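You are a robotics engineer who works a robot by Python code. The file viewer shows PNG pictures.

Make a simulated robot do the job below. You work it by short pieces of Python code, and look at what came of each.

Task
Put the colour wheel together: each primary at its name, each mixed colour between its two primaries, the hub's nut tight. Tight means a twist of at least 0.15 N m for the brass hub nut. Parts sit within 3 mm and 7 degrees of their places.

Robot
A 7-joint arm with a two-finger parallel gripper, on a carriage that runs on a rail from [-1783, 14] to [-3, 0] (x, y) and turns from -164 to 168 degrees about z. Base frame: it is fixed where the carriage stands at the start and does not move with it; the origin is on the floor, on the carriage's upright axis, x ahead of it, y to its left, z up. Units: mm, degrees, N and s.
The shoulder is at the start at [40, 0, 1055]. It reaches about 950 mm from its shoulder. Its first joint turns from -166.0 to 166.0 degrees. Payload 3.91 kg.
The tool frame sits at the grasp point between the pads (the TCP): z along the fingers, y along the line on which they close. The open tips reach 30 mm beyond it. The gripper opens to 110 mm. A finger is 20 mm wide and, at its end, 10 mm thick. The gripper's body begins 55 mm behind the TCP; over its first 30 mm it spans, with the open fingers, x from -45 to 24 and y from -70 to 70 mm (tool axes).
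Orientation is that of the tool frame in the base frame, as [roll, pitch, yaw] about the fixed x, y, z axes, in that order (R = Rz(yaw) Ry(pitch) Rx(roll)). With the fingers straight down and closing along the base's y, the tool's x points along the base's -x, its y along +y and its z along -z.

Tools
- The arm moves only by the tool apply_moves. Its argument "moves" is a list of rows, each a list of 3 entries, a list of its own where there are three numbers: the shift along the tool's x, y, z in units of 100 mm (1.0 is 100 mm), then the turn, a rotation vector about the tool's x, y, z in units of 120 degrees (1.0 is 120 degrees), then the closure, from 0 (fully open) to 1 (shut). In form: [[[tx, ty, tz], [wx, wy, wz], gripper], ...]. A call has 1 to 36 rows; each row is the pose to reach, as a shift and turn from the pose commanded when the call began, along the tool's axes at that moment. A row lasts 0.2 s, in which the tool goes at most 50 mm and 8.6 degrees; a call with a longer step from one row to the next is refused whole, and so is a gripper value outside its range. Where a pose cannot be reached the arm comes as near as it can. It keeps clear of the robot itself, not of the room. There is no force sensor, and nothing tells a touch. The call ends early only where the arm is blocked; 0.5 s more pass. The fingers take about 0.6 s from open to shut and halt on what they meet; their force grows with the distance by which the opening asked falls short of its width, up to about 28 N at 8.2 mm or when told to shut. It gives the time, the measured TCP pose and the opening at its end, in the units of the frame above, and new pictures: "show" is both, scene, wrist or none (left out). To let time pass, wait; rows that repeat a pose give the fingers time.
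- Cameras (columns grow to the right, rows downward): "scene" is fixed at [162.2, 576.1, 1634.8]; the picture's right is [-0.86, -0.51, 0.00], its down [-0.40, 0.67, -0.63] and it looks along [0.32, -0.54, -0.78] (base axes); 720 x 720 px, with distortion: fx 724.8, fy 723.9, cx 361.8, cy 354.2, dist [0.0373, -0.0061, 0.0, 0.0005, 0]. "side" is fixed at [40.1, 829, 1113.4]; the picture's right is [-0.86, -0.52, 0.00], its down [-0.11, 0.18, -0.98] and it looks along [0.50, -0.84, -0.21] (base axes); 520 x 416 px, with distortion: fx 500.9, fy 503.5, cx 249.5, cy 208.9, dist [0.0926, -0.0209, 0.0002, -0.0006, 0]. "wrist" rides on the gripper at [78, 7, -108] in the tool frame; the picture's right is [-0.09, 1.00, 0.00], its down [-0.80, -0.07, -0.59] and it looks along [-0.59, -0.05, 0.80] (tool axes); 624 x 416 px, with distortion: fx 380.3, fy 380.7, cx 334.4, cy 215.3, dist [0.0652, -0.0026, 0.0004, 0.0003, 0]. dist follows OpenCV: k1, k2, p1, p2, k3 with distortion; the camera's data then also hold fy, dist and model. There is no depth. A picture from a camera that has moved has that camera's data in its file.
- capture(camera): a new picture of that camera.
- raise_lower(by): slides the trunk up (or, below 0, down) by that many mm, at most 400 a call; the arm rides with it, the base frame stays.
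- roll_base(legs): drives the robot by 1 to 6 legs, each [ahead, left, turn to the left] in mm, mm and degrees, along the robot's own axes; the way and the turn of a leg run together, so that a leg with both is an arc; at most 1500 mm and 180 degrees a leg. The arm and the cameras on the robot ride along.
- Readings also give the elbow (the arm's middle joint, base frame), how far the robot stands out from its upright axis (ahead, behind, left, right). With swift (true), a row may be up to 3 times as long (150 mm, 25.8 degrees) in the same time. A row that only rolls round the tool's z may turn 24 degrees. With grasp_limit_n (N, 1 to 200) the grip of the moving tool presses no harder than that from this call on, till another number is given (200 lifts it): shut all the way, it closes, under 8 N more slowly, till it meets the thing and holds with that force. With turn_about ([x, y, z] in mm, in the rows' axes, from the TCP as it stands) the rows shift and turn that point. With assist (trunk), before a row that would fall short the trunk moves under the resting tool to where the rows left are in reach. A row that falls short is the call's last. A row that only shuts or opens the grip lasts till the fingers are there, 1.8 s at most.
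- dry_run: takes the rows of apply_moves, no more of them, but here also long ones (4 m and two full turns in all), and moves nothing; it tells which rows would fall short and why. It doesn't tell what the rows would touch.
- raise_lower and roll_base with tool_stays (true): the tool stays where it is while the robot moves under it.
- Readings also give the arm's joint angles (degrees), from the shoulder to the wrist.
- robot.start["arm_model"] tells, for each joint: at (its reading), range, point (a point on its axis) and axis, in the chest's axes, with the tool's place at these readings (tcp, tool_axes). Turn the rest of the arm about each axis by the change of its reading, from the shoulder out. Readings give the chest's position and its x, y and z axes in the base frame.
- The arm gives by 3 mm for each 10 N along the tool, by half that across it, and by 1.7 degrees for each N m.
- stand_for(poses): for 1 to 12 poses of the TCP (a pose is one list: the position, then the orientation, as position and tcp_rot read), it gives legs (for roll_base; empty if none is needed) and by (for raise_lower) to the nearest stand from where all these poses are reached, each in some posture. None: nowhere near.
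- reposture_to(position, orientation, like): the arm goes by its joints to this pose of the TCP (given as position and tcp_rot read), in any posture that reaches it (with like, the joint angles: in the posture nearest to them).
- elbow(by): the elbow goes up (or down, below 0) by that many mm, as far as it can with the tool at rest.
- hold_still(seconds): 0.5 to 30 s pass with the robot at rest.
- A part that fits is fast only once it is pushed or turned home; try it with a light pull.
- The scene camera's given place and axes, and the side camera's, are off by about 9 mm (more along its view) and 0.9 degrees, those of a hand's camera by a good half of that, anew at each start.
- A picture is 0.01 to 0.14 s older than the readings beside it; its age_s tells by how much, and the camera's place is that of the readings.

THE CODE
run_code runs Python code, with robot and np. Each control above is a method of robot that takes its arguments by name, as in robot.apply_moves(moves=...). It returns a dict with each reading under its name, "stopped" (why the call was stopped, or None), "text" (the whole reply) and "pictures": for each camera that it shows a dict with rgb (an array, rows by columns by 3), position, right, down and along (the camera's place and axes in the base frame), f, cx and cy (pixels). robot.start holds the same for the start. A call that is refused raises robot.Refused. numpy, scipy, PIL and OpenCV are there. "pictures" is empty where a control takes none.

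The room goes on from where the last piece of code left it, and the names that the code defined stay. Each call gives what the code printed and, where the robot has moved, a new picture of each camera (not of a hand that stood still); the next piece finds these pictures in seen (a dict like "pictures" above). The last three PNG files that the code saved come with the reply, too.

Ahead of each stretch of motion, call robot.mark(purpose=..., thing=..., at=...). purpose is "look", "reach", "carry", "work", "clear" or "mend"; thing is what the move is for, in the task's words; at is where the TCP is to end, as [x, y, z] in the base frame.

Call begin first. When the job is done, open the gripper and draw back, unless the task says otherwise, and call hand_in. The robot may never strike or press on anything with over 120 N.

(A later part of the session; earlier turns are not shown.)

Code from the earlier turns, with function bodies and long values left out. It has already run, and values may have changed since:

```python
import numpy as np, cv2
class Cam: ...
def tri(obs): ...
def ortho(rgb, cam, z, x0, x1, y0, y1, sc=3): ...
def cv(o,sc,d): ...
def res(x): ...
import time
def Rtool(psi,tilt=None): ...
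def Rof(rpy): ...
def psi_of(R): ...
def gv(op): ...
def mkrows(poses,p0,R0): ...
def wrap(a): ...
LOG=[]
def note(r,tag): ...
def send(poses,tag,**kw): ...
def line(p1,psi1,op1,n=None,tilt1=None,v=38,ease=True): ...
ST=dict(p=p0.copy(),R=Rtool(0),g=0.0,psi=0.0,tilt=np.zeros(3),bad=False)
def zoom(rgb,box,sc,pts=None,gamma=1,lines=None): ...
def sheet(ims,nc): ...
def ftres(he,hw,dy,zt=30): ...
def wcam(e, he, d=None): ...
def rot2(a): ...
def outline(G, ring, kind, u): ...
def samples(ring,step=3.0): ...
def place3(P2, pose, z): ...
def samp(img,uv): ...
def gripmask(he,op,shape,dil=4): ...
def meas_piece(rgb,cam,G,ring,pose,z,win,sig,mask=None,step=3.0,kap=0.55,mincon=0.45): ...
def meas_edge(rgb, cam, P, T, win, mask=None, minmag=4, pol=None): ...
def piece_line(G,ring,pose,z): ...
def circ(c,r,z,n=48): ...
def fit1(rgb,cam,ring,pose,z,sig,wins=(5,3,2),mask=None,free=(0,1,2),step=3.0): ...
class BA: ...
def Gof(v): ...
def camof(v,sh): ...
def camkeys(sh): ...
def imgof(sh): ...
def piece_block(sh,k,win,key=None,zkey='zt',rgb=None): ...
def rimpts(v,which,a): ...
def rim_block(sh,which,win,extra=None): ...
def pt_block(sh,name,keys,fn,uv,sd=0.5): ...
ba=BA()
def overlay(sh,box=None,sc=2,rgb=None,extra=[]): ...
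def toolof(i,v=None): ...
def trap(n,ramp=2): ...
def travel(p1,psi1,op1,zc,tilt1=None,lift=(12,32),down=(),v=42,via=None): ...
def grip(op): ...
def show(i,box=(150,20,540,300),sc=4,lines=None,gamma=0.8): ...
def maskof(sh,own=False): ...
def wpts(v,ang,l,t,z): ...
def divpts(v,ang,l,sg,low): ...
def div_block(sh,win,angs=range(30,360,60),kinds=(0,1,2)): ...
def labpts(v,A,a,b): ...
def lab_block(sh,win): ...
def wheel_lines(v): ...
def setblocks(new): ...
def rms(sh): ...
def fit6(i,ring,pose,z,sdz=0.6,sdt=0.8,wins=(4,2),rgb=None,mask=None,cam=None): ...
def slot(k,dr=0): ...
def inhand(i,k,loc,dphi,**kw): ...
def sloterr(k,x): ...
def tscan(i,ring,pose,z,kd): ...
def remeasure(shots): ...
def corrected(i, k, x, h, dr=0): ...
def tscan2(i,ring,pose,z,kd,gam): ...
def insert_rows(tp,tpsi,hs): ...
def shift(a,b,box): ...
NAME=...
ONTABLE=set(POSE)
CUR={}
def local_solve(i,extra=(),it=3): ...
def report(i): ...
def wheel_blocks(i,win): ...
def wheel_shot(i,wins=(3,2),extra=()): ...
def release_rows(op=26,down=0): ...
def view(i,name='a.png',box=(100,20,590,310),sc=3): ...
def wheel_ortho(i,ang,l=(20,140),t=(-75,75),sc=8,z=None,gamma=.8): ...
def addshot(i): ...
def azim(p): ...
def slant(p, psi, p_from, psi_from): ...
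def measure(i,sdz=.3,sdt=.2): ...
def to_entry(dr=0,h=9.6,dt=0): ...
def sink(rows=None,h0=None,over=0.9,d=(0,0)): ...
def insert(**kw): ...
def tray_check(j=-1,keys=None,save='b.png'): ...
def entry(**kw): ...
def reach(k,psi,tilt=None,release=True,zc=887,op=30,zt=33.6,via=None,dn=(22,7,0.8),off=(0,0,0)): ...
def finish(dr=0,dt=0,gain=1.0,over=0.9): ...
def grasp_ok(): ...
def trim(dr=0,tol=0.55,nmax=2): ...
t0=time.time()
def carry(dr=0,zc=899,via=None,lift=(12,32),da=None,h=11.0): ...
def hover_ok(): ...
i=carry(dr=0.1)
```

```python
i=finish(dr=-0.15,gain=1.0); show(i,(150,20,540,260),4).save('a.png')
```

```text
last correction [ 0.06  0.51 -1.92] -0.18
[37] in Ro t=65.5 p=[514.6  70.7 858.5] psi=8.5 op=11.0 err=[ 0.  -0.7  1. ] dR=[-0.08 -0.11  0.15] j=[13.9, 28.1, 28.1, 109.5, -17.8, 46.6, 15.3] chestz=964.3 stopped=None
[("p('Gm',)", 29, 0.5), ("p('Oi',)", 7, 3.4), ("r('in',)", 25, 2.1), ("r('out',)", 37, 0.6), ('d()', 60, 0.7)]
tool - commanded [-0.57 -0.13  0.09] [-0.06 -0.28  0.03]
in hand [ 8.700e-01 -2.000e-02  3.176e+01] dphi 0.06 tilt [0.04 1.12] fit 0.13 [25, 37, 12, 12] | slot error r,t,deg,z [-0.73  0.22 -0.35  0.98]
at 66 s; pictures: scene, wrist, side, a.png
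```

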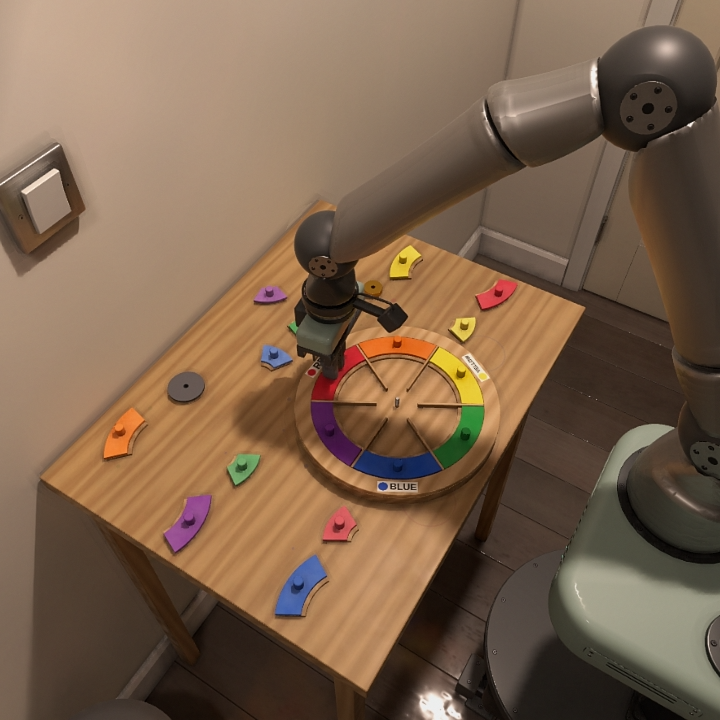

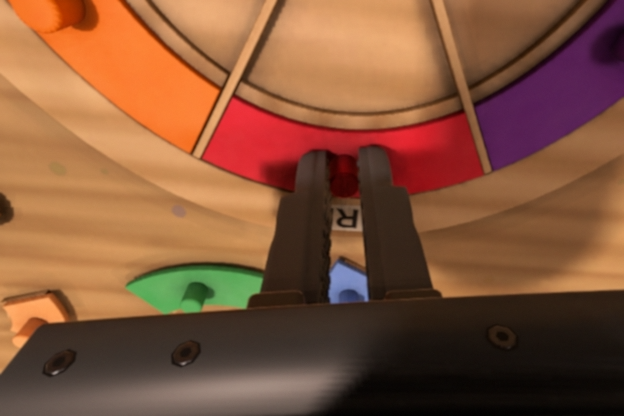

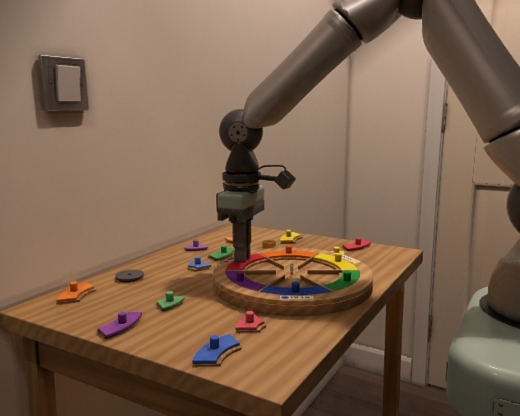

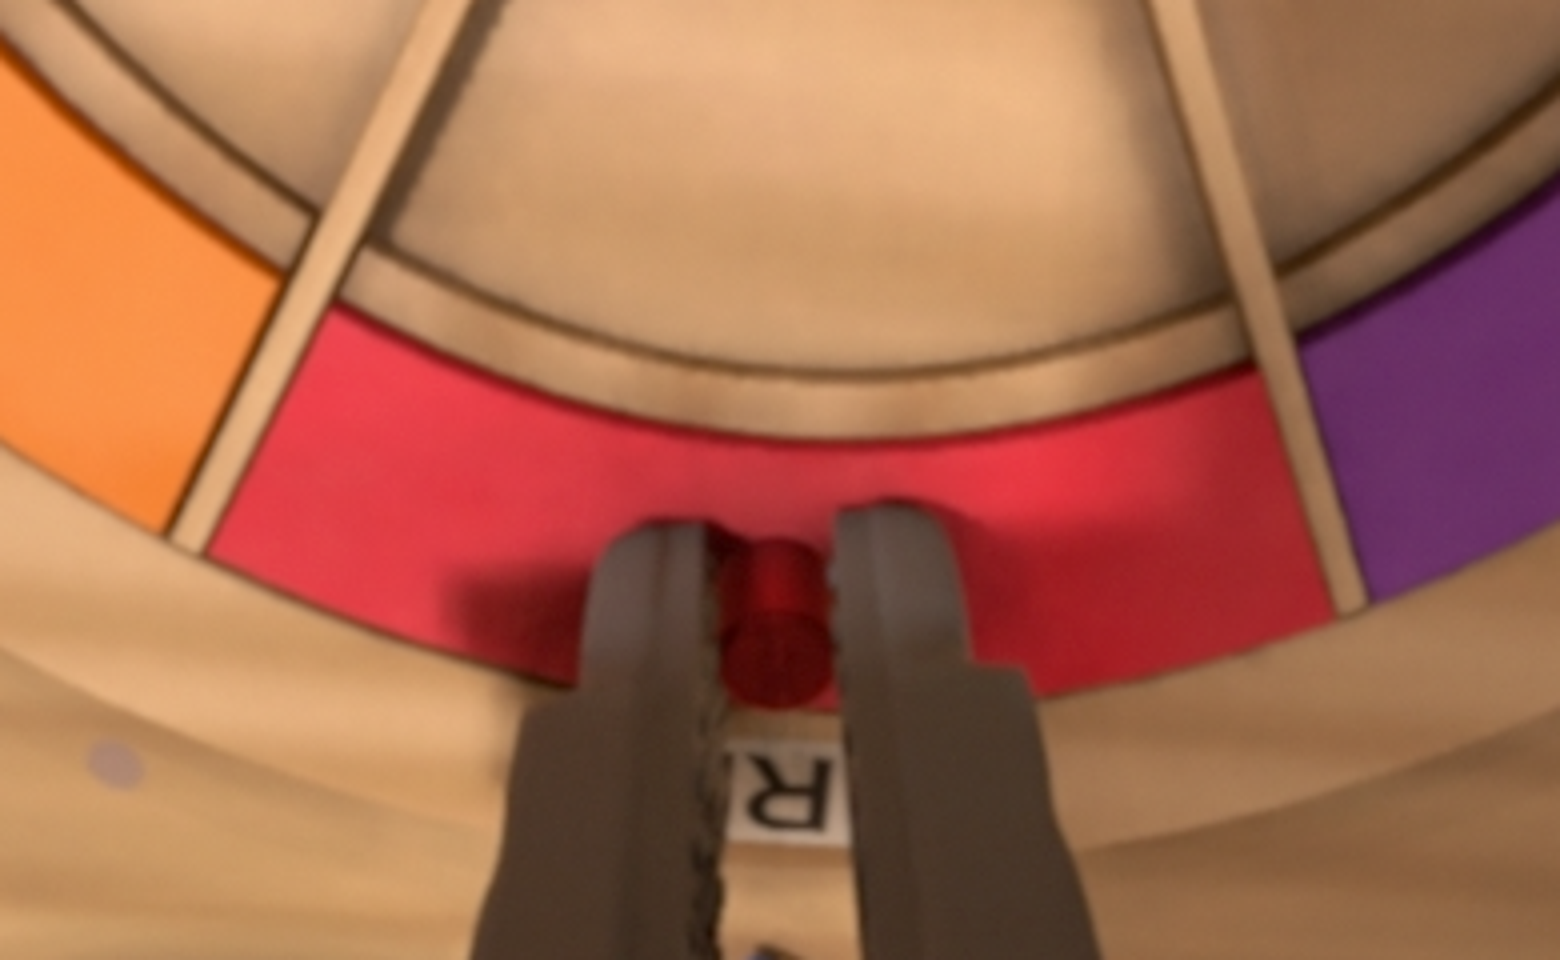

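```python
ONTABLE.discard('Oi'); ba.blocks=[b for b in ba.blocks if not(b[0][0]=='piece' and b[0][2]=='Oi')]
def finish2(d_in=1.0,d_mid=-0.7,d_end=0.3):
    k=CUR['k']; i=CUR['i']; x=CUR['x']; p,R=toolof(i)
    CUR['loc']=R.T@(x[[0,1,5]]-p); CUR['dphi']=x[2]-psi_of(R); rows=[]
    for h,d in [(9.4,d_in),(6.8,d_in),(5.8,d_mid),(2.4,d_mid),(0.0,d_end),(-0.3,d_end)]:
        tp,tpsi=corrected(i,k,x,h,d); rows.append((tp,Rtool(tpsi,ST['tilt']),1.0))
    print('first step',(rows[0][0]-ST['p']).round(2),round(tpsi-ST['psi'],2)); ST['psi']=tpsi
    send(rows,'in '+k); i=len(LOG)-1; addshot(i); return measure(i,sdz=.6,sdt=.6)
i=reach('Gm',7); grasp_ok(); view(i,'a.png')
ba.solve(2); print(ba.v['geom'].round(2))
i=carry(dr=1.0); view(i,'b.png')
```

```text
[38] grasp Gm t=68.0 p=[609.8  -7.5 839.6] psi=7.2 op=30.6 err=[ 0.6 -0.2 -1. ] dR=[ 0.01 -0.1   0.2 ] j=[18.4, 40.7, 25.7, 90.6, -20.5, 53.4, 6.9] chestz=965.2 stopped=None
[("p('Gm',)", 31, 1.6), ("p('Bi',)", 29, 1.3), ("p('Pi',)", 10, 0.6)]
tool - commanded [-0.32 -0.7  -0.51] [-0.   -0.12  0.34]
knob in tool [-0.25  0.8  33.09] phi 187.13
cost 627.9 last step 0.795
[56.64 86.19  2.1  29.99 71.46]
[39] mouth Gm t=71.6 p=[339.3  73.1 869.7] psi=-0.3 op=10.6 err=[-0.8  1.1  0. ] dR=[0.1  0.3  0.14] j=[18.2, 4.7, 32.7, 139.5, -3.9, 36.9, 17.9] chestz=965.2 stopped=None
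[("p('Yi',)", 20, 0.5), ("r('in',)", 42, 1.8), ("r('out',)", 24, 1.9), ('d()', 119, 0.9), ('l()', 66, 0.6)]
tool - commanded [-1.    0.13 -0.38] [0.13 0.32 0.19]
in hand [-0.84 -0.16 33.17] dphi 0.6 tilt [0.   0.01] fit 0.35 [32, 0, 9, 11] | slot error r,t,deg,z [ 1.4  -0.04  0.52 11.23]
at 72 s; pictures: scene, wrist, side, a.png, b.png
```

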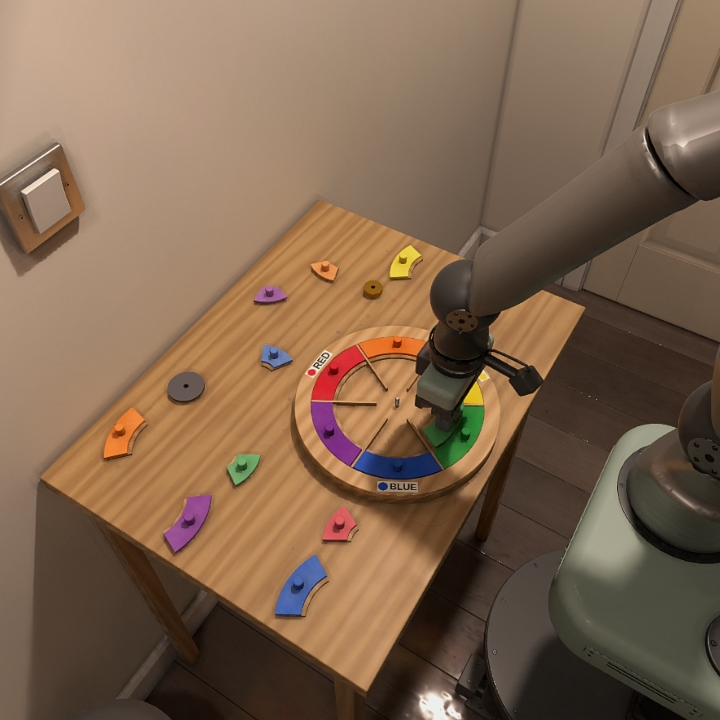

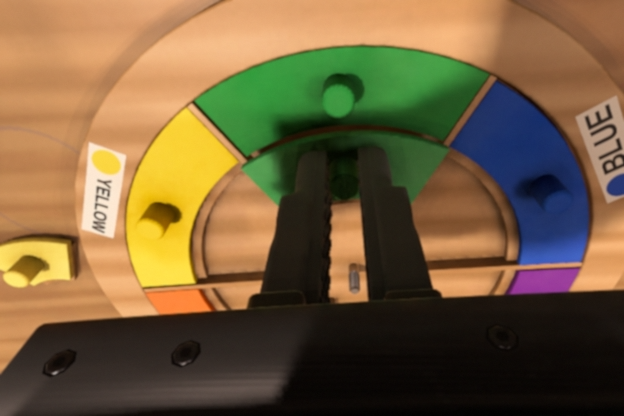

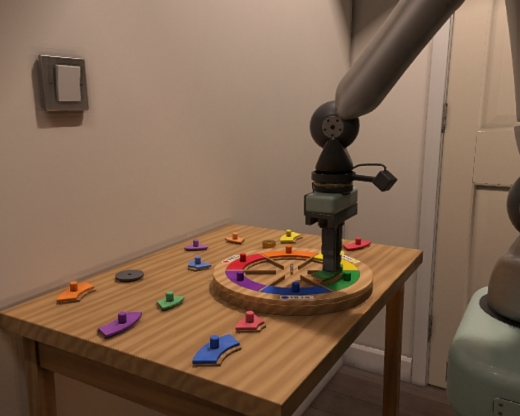

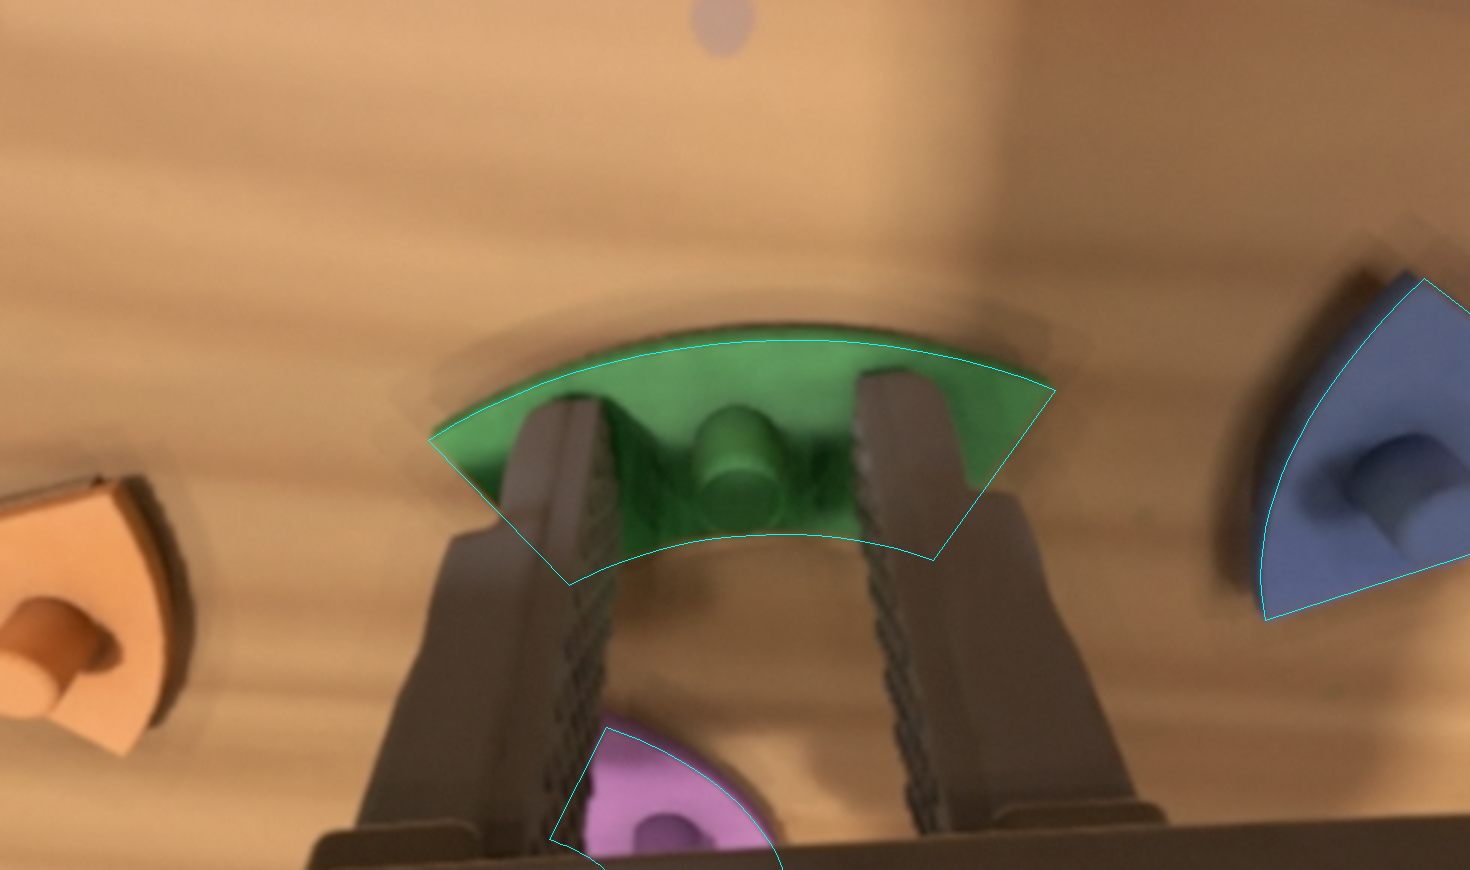

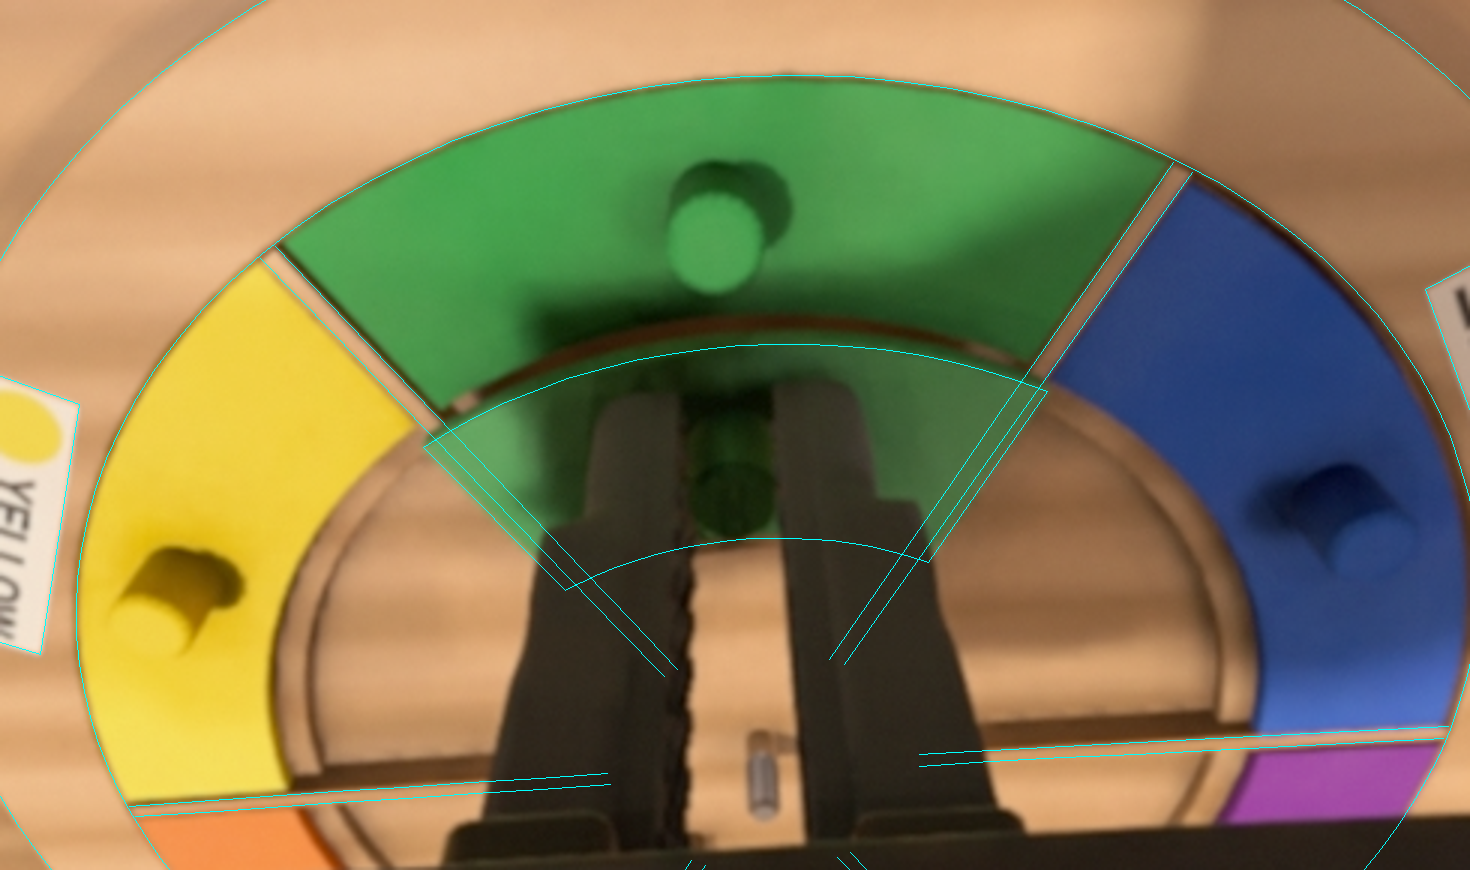

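```python
i=finish2(1.0,-0.8,0.1); show(i,(150,20,540,260),4).save('a.png')
```

```text
first step [ 0.4  -0.04 -1.83] -0.52
[40] in Gm t=73.1 p=[340.7  72.4 858.7] psi=-0.9 op=10.6 err=[-0.7  0.4  0.6] dR=[0.1  0.3  0.07] j=[17.5, 6.8, 32.2, 139.8, -6.1, 34.9, 20.3] chestz=965.2 stopped=None
[("p('Yi',)", 18, 0.7), ("r('in',)", 38, 1.7), ("r('out',)", 21, 2.1), ('d()', 124, 0.9), ('l()', 56, 0.7)]
tool - commanded [-0.13 -0.26 -0.2 ] [0.14 0.33 0.2 ]
in hand [-0.88 -0.1  33.25] dphi -0.11 tilt [ 0.02 -0.04] fit 0.05 [1, 0, 9, 11] | slot error r,t,deg,z [-0.8   0.32 -0.1  -0.19]
at 73 s; pictures: scene, wrist, side, a.png
```

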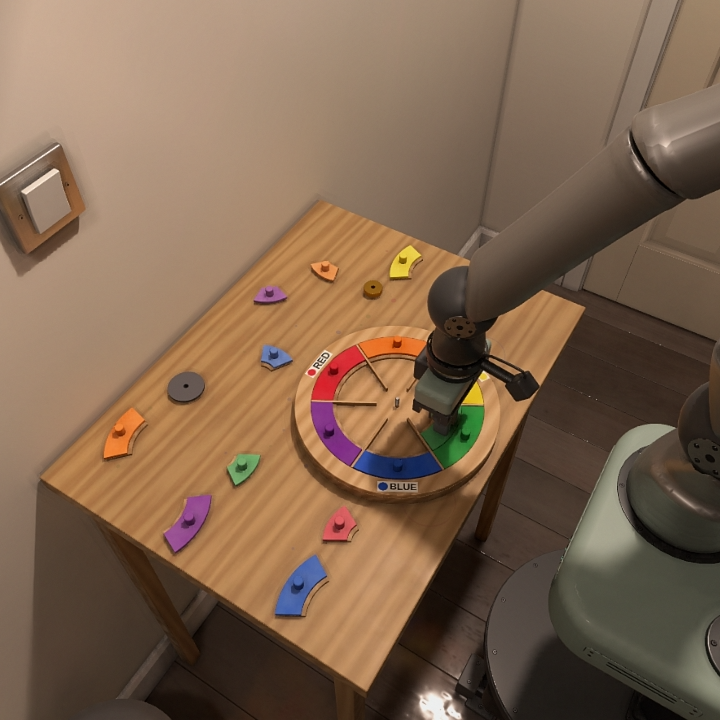

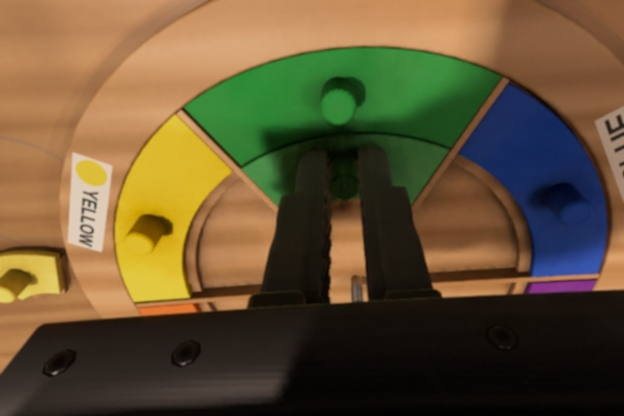

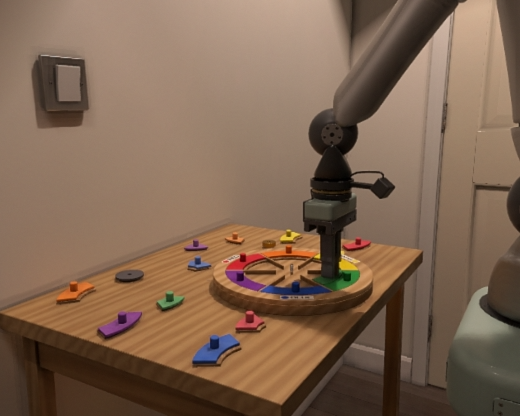

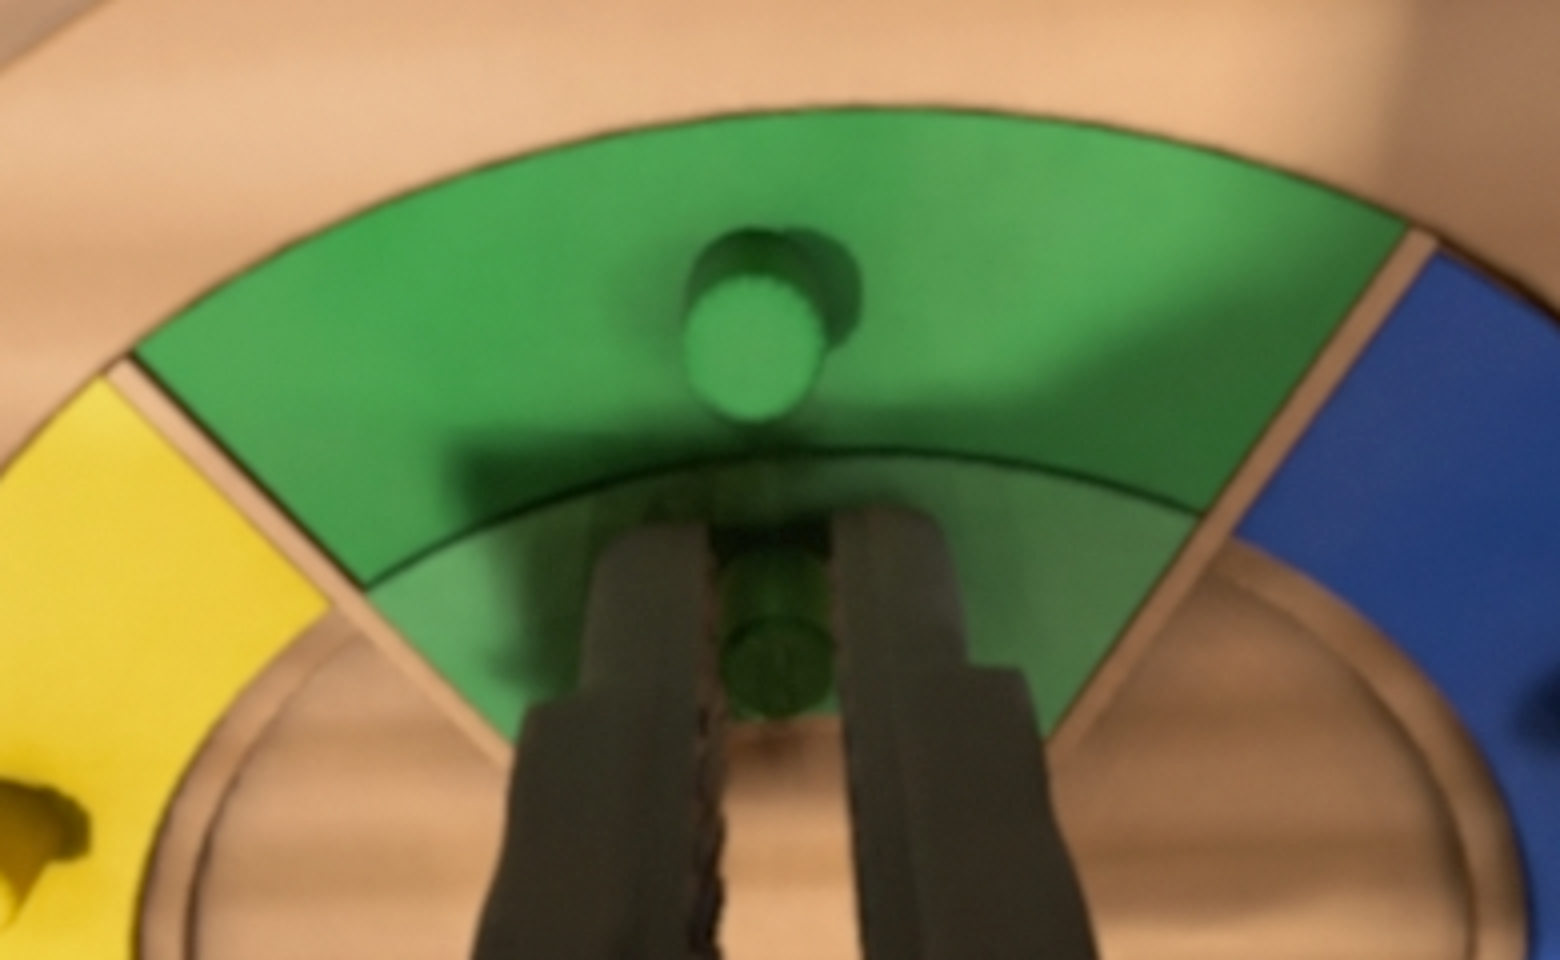

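```python
def finish2(d_in=1.0,d_mid=-0.8,d_end=0.6):
    k=CUR['k']; i=CUR['i']; x=CUR['x']; p,R=toolof(i)
    CUR['loc']=R.T@(x[[0,1,5]]-p); CUR['dphi']=x[2]-psi_of(R); rows=[]
    for h,d in [(9.4,d_in),(6.8,d_in),(5.8,d_mid),(2.4,d_mid),(0.9,d_end),(-0.3,d_end)]:
        tp,tpsi=corrected(i,k,x,h,d); rows.append((tp,Rtool(tpsi,ST['tilt']),1.0))
    print('first step',(rows[0][0]-ST['p']).round(2),round(tpsi-ST['psi'],2)); ST['psi']=tpsi
    send(rows,'in '+k); i=len(LOG)-1; addshot(i); return measure(i,sdz=.6,sdt=.6)
i=reach('Bm',-12); grasp_ok(); view(i,'a.png')
i=carry(dr=1.0); view(i,'b.png')
```

```text
[41] grasp Bm t=76.6 p=[389.  342.1 840.4] psi=-11.9 op=29.6 err=[-0.4  0.5 -0.2] dR=[-0.27  0.16  0.1 ] j=[-18.7, 32.3, 32.8, 108.0, -23.5, 46.8, 75.9] chestz=963.9 stopped=None
[('d()', 4, 0.3), ("p('Bm',)", 33, 1.0), ("p('Ri',)", 30, 0.7), ("r('out',)", 9, 0.3)]
tool - commanded [-0.39 -0.05 -0.06] [-0.23  0.18  0.1 ]
knob in tool [-0.42  0.37 33.54] phi -0.73
[42] mouth Bm t=81.6 p=[376.5 133.8 869.7] psi=108.4 op=10.5 err=[-0.7 -0.3 -0.4] dR=[-0.06  0.19  0.05] j=[38.6, 24.7, 69.5, 130.4, -33.1, 45.6, -54.7] chestz=965.0 stopped=None
[("p('Gi',)", 21, 0.6), ("r('in',)", 44, 0.8), ("r('out',)", 40, 0.7), ('d()', 67, 0.8), ('l()', 7, 0.4)]
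tool - commanded [-0.33 -0.62 -0.11] [-0.    0.12  0.08]
in hand [-0.59 -0.06 33.77] dphi 0.11 tilt [ 0.01 -0.  ] fit 0.34 [7, 21, 10, 12] | slot error r,t,deg,z [ 0.71  0.4   0.1  11.36]
at 82 s; pictures: scene, wrist, side, a.png, b.png
```

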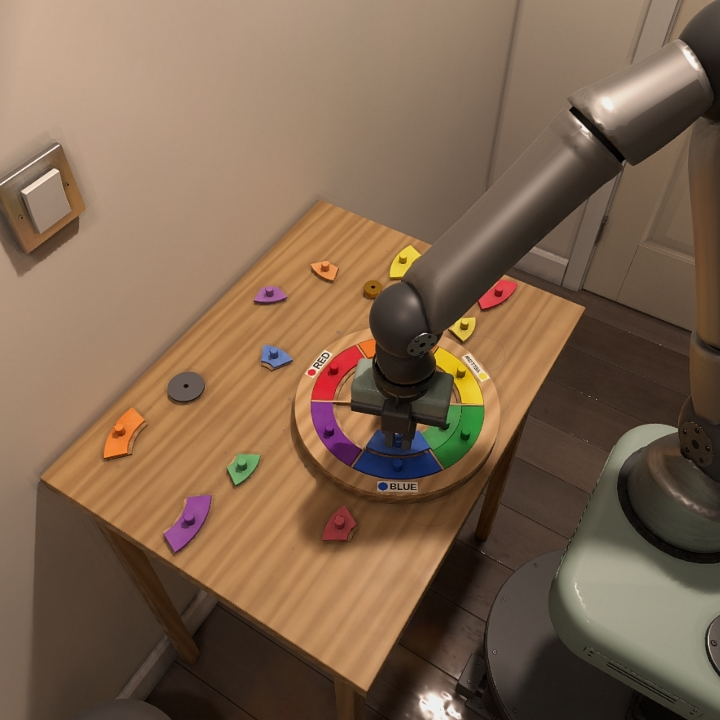

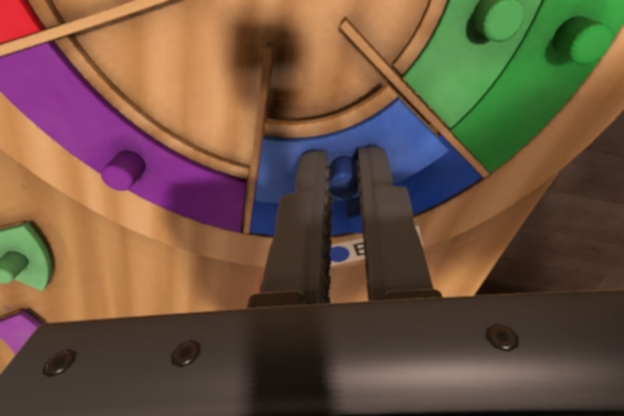

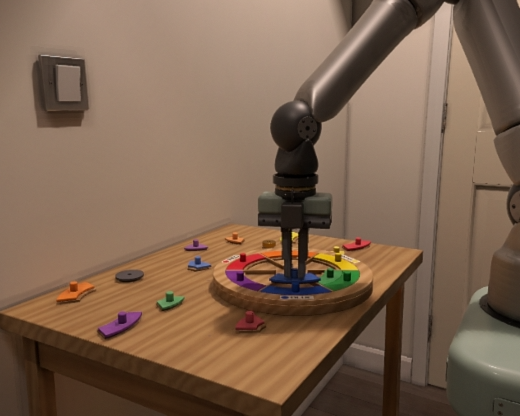

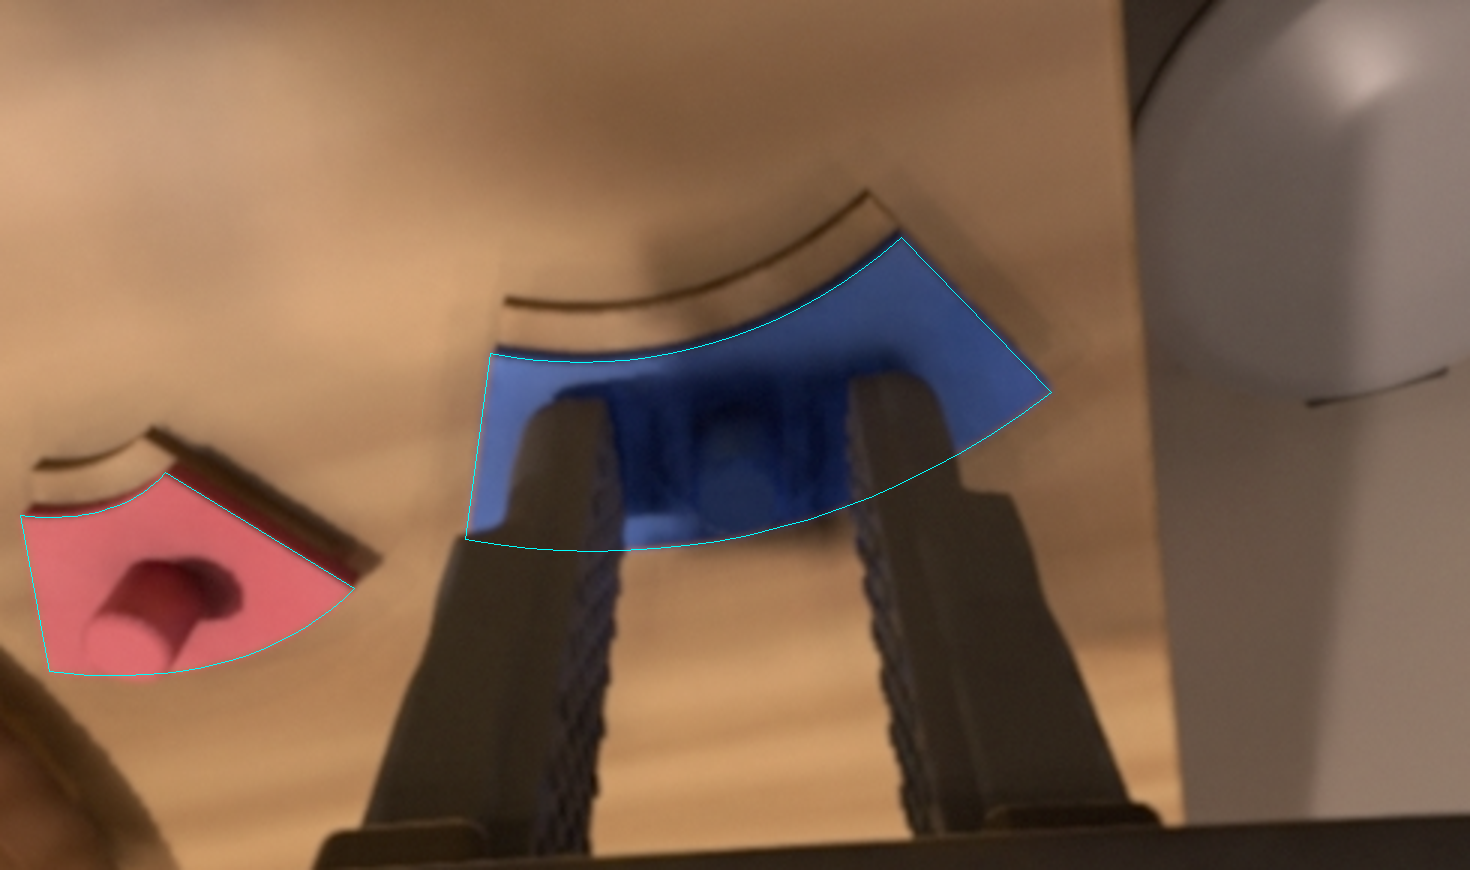

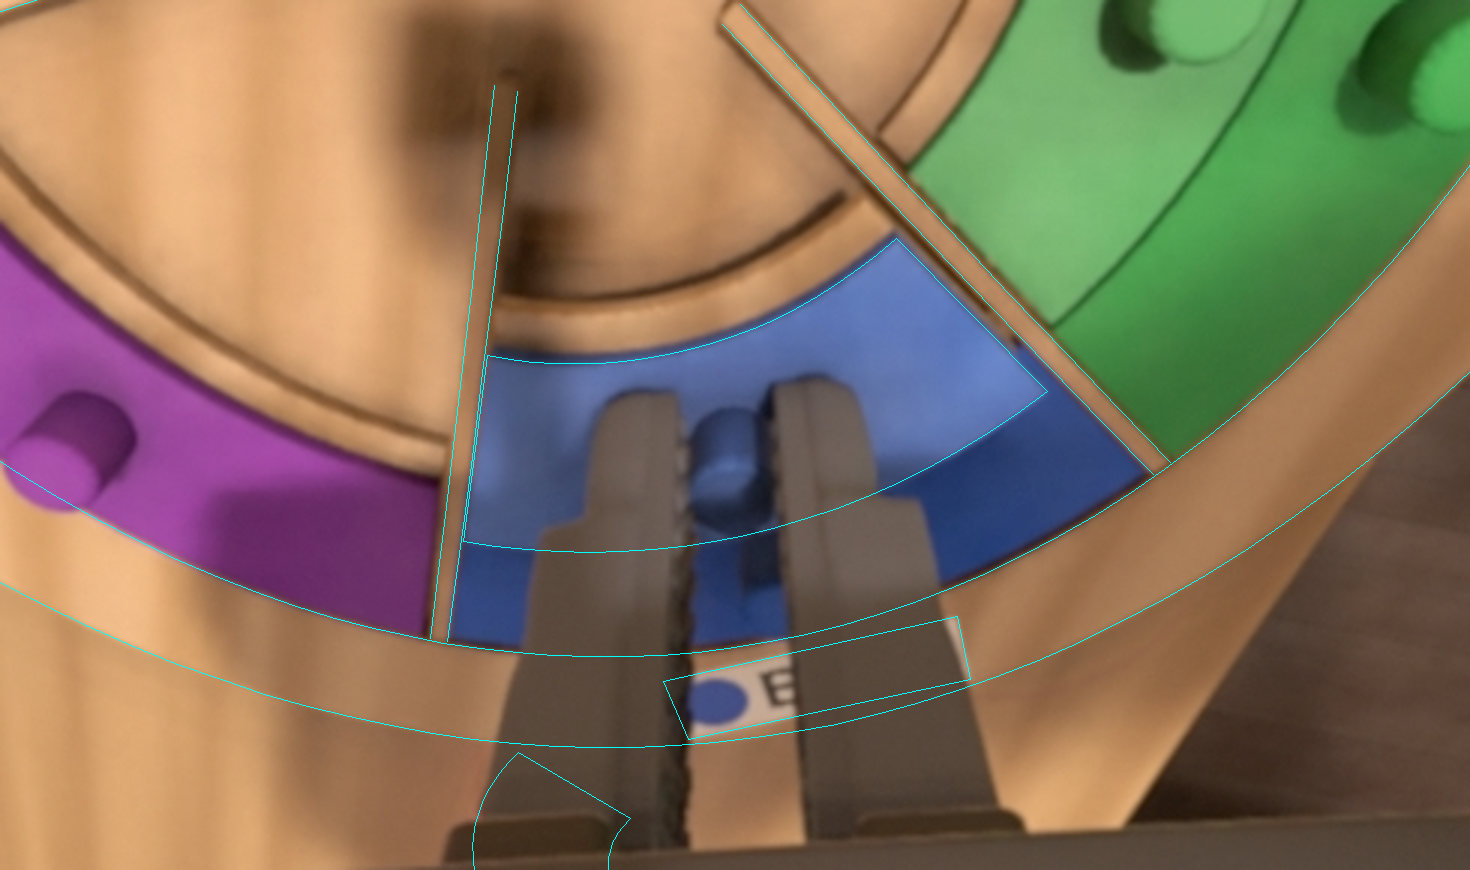

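```python
i=finish2(1.0,-1.2,0.6); show(i,(150,20,540,260),4).save('a.png')
```

```text
first step [ 0.2   0.44 -1.96] -0.1
[43] in Bm t=83.1 p=[377.4 133.7 859.3] psi=108.2 op=10.5 err=[-0.2 -0.5  0.9] dR=[ 0.06  0.13 -0.05] j=[36.3, 25.8, 67.0, 130.9, -35.1, 44.2, -53.0] chestz=965.0 stopped=None
[("p('Gi',)", 18, 0.7), ("r('in',)", 39, 0.8), ("r('out',)", 36, 0.7), ('d()', 81, 0.8), ('l()', 6, 0.3)]
tool - commanded [-0.25 -0.67  0.08] [0.02 0.08 0.09]
in hand [-0.87 -0.28 34.1 ] dphi 0.54 tilt [-0.07  0.22] fit 0.34 [1, 21, 12, 12] | slot error r,t,deg,z [ 0.74 -0.35  0.55 -0.44]
at 83 s; pictures: scene, wrist, side, a.png
```

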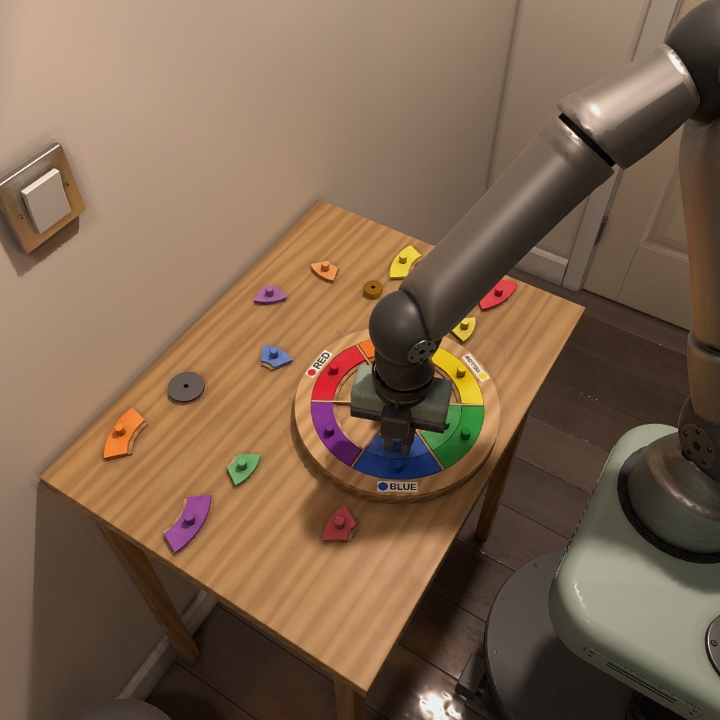

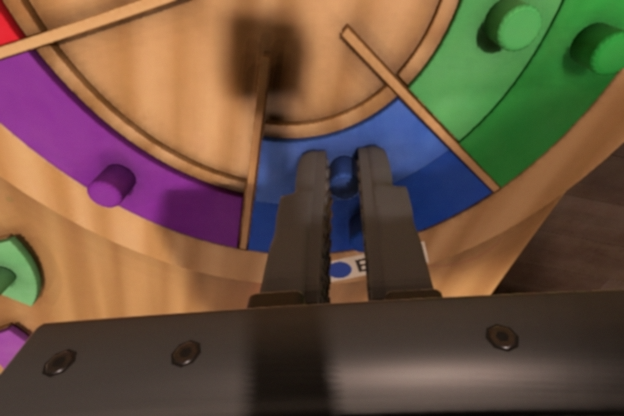

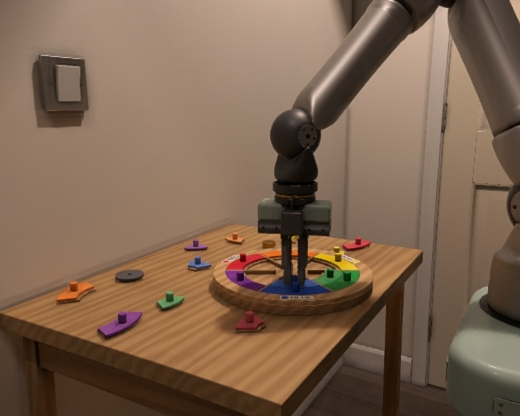

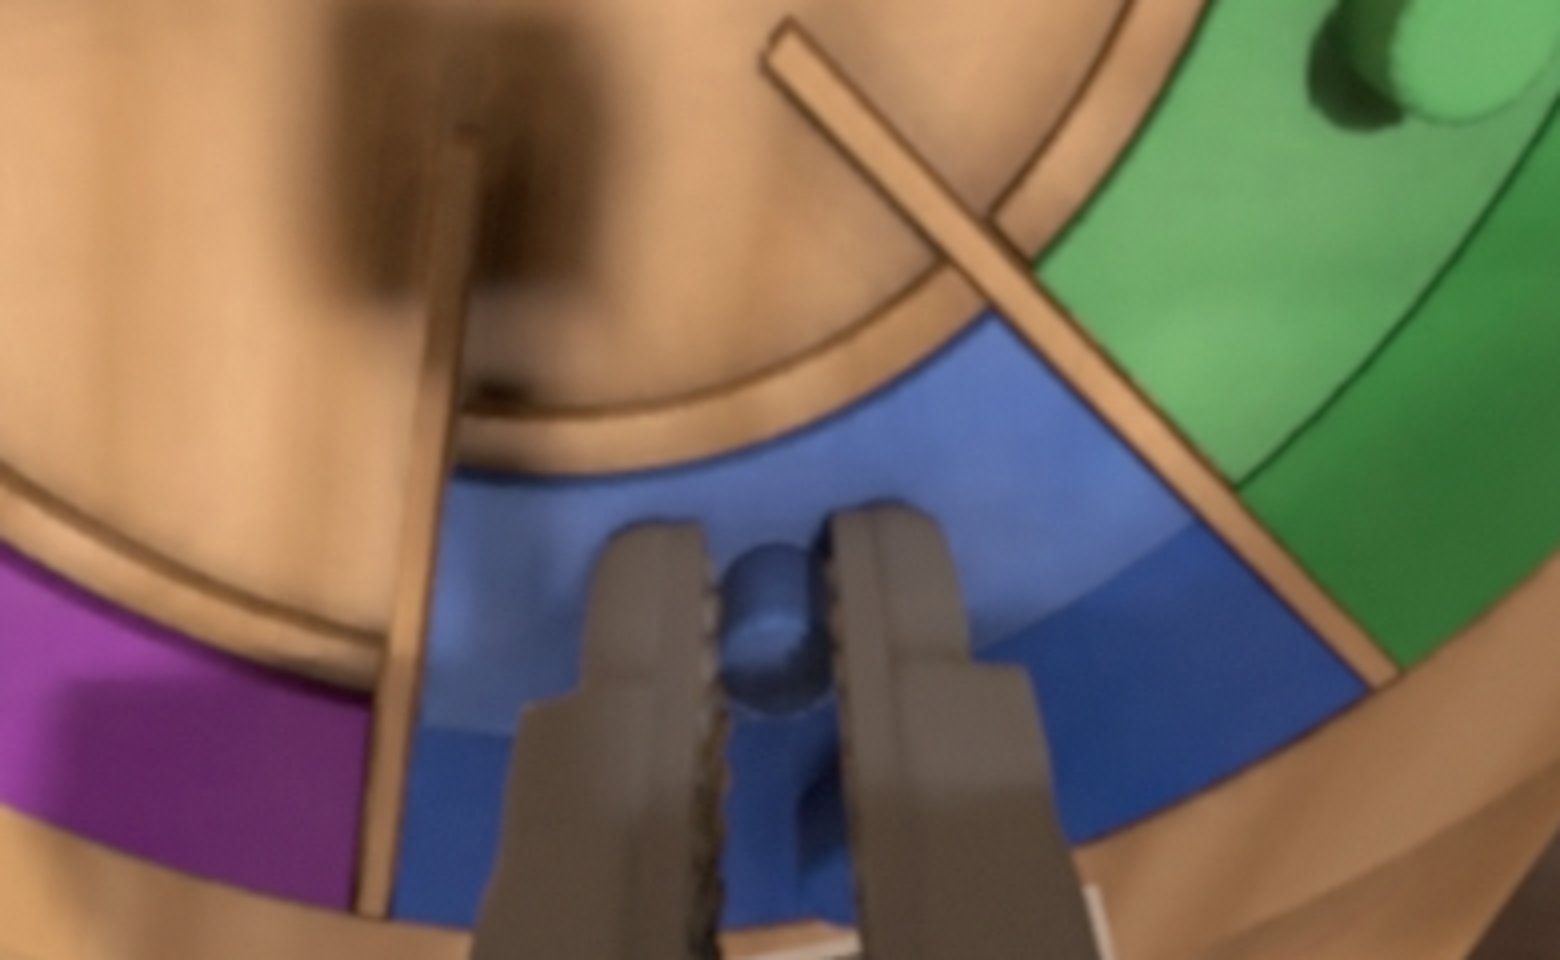

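```python
i=reach('Pm',25); grasp_ok(); view(i,'a.png')
i=carry(dr=1.0); view(i,'b.png')
```

```text
[44] grasp Pm t=87.2 p=[547.1 344.  840.9] psi=25.1 op=29.6 err=[-0.4 -0.3  0.3] dR=[-0.13  0.05  0.1 ] j=[-12.7, 49.0, 35.5, 79.4, -30.1, 61.2, 28.3] chestz=965.0 stopped=None
[("p('Gi',)", 29, 0.7), ("p('Pm',)", 28, 0.7)]
tool - commanded [-0.52 -1.31  1.71] [-0.12 -0.02  0.13]
knob in tool [-1.09  1.01 35.3 ] phi 187.42
[45] mouth Pm t=92.4 p=[450.  134.7 871.3] psi=-102.7 op=10.7 err=[ 0.3 -0.4 -0.6] dR=[ 0.05 -0.22  0.11] j=[-10.1, 18.7, 9.5, 118.2, -4.5, 43.2, 125.0] chestz=965.0 stopped=None
[("r('in',)", 49, 0.9), ("r('out',)", 38, 1.6), ('d()', 107, 0.6), ('l()', 84, 0.6)]
tool - commanded [-0.24 -0.38 -0.39] [ 0.01 -0.22  0.12]
in hand [-1.9  -0.15 35.07] dphi -0.15 tilt [0.   0.02] fit 0.4 [32, 0, 3, 5] | slot error r,t,deg,z [-0.1  -0.39 -0.16 11.54]
at 92 s; pictures: scene, wrist, side, a.png, b.png
```

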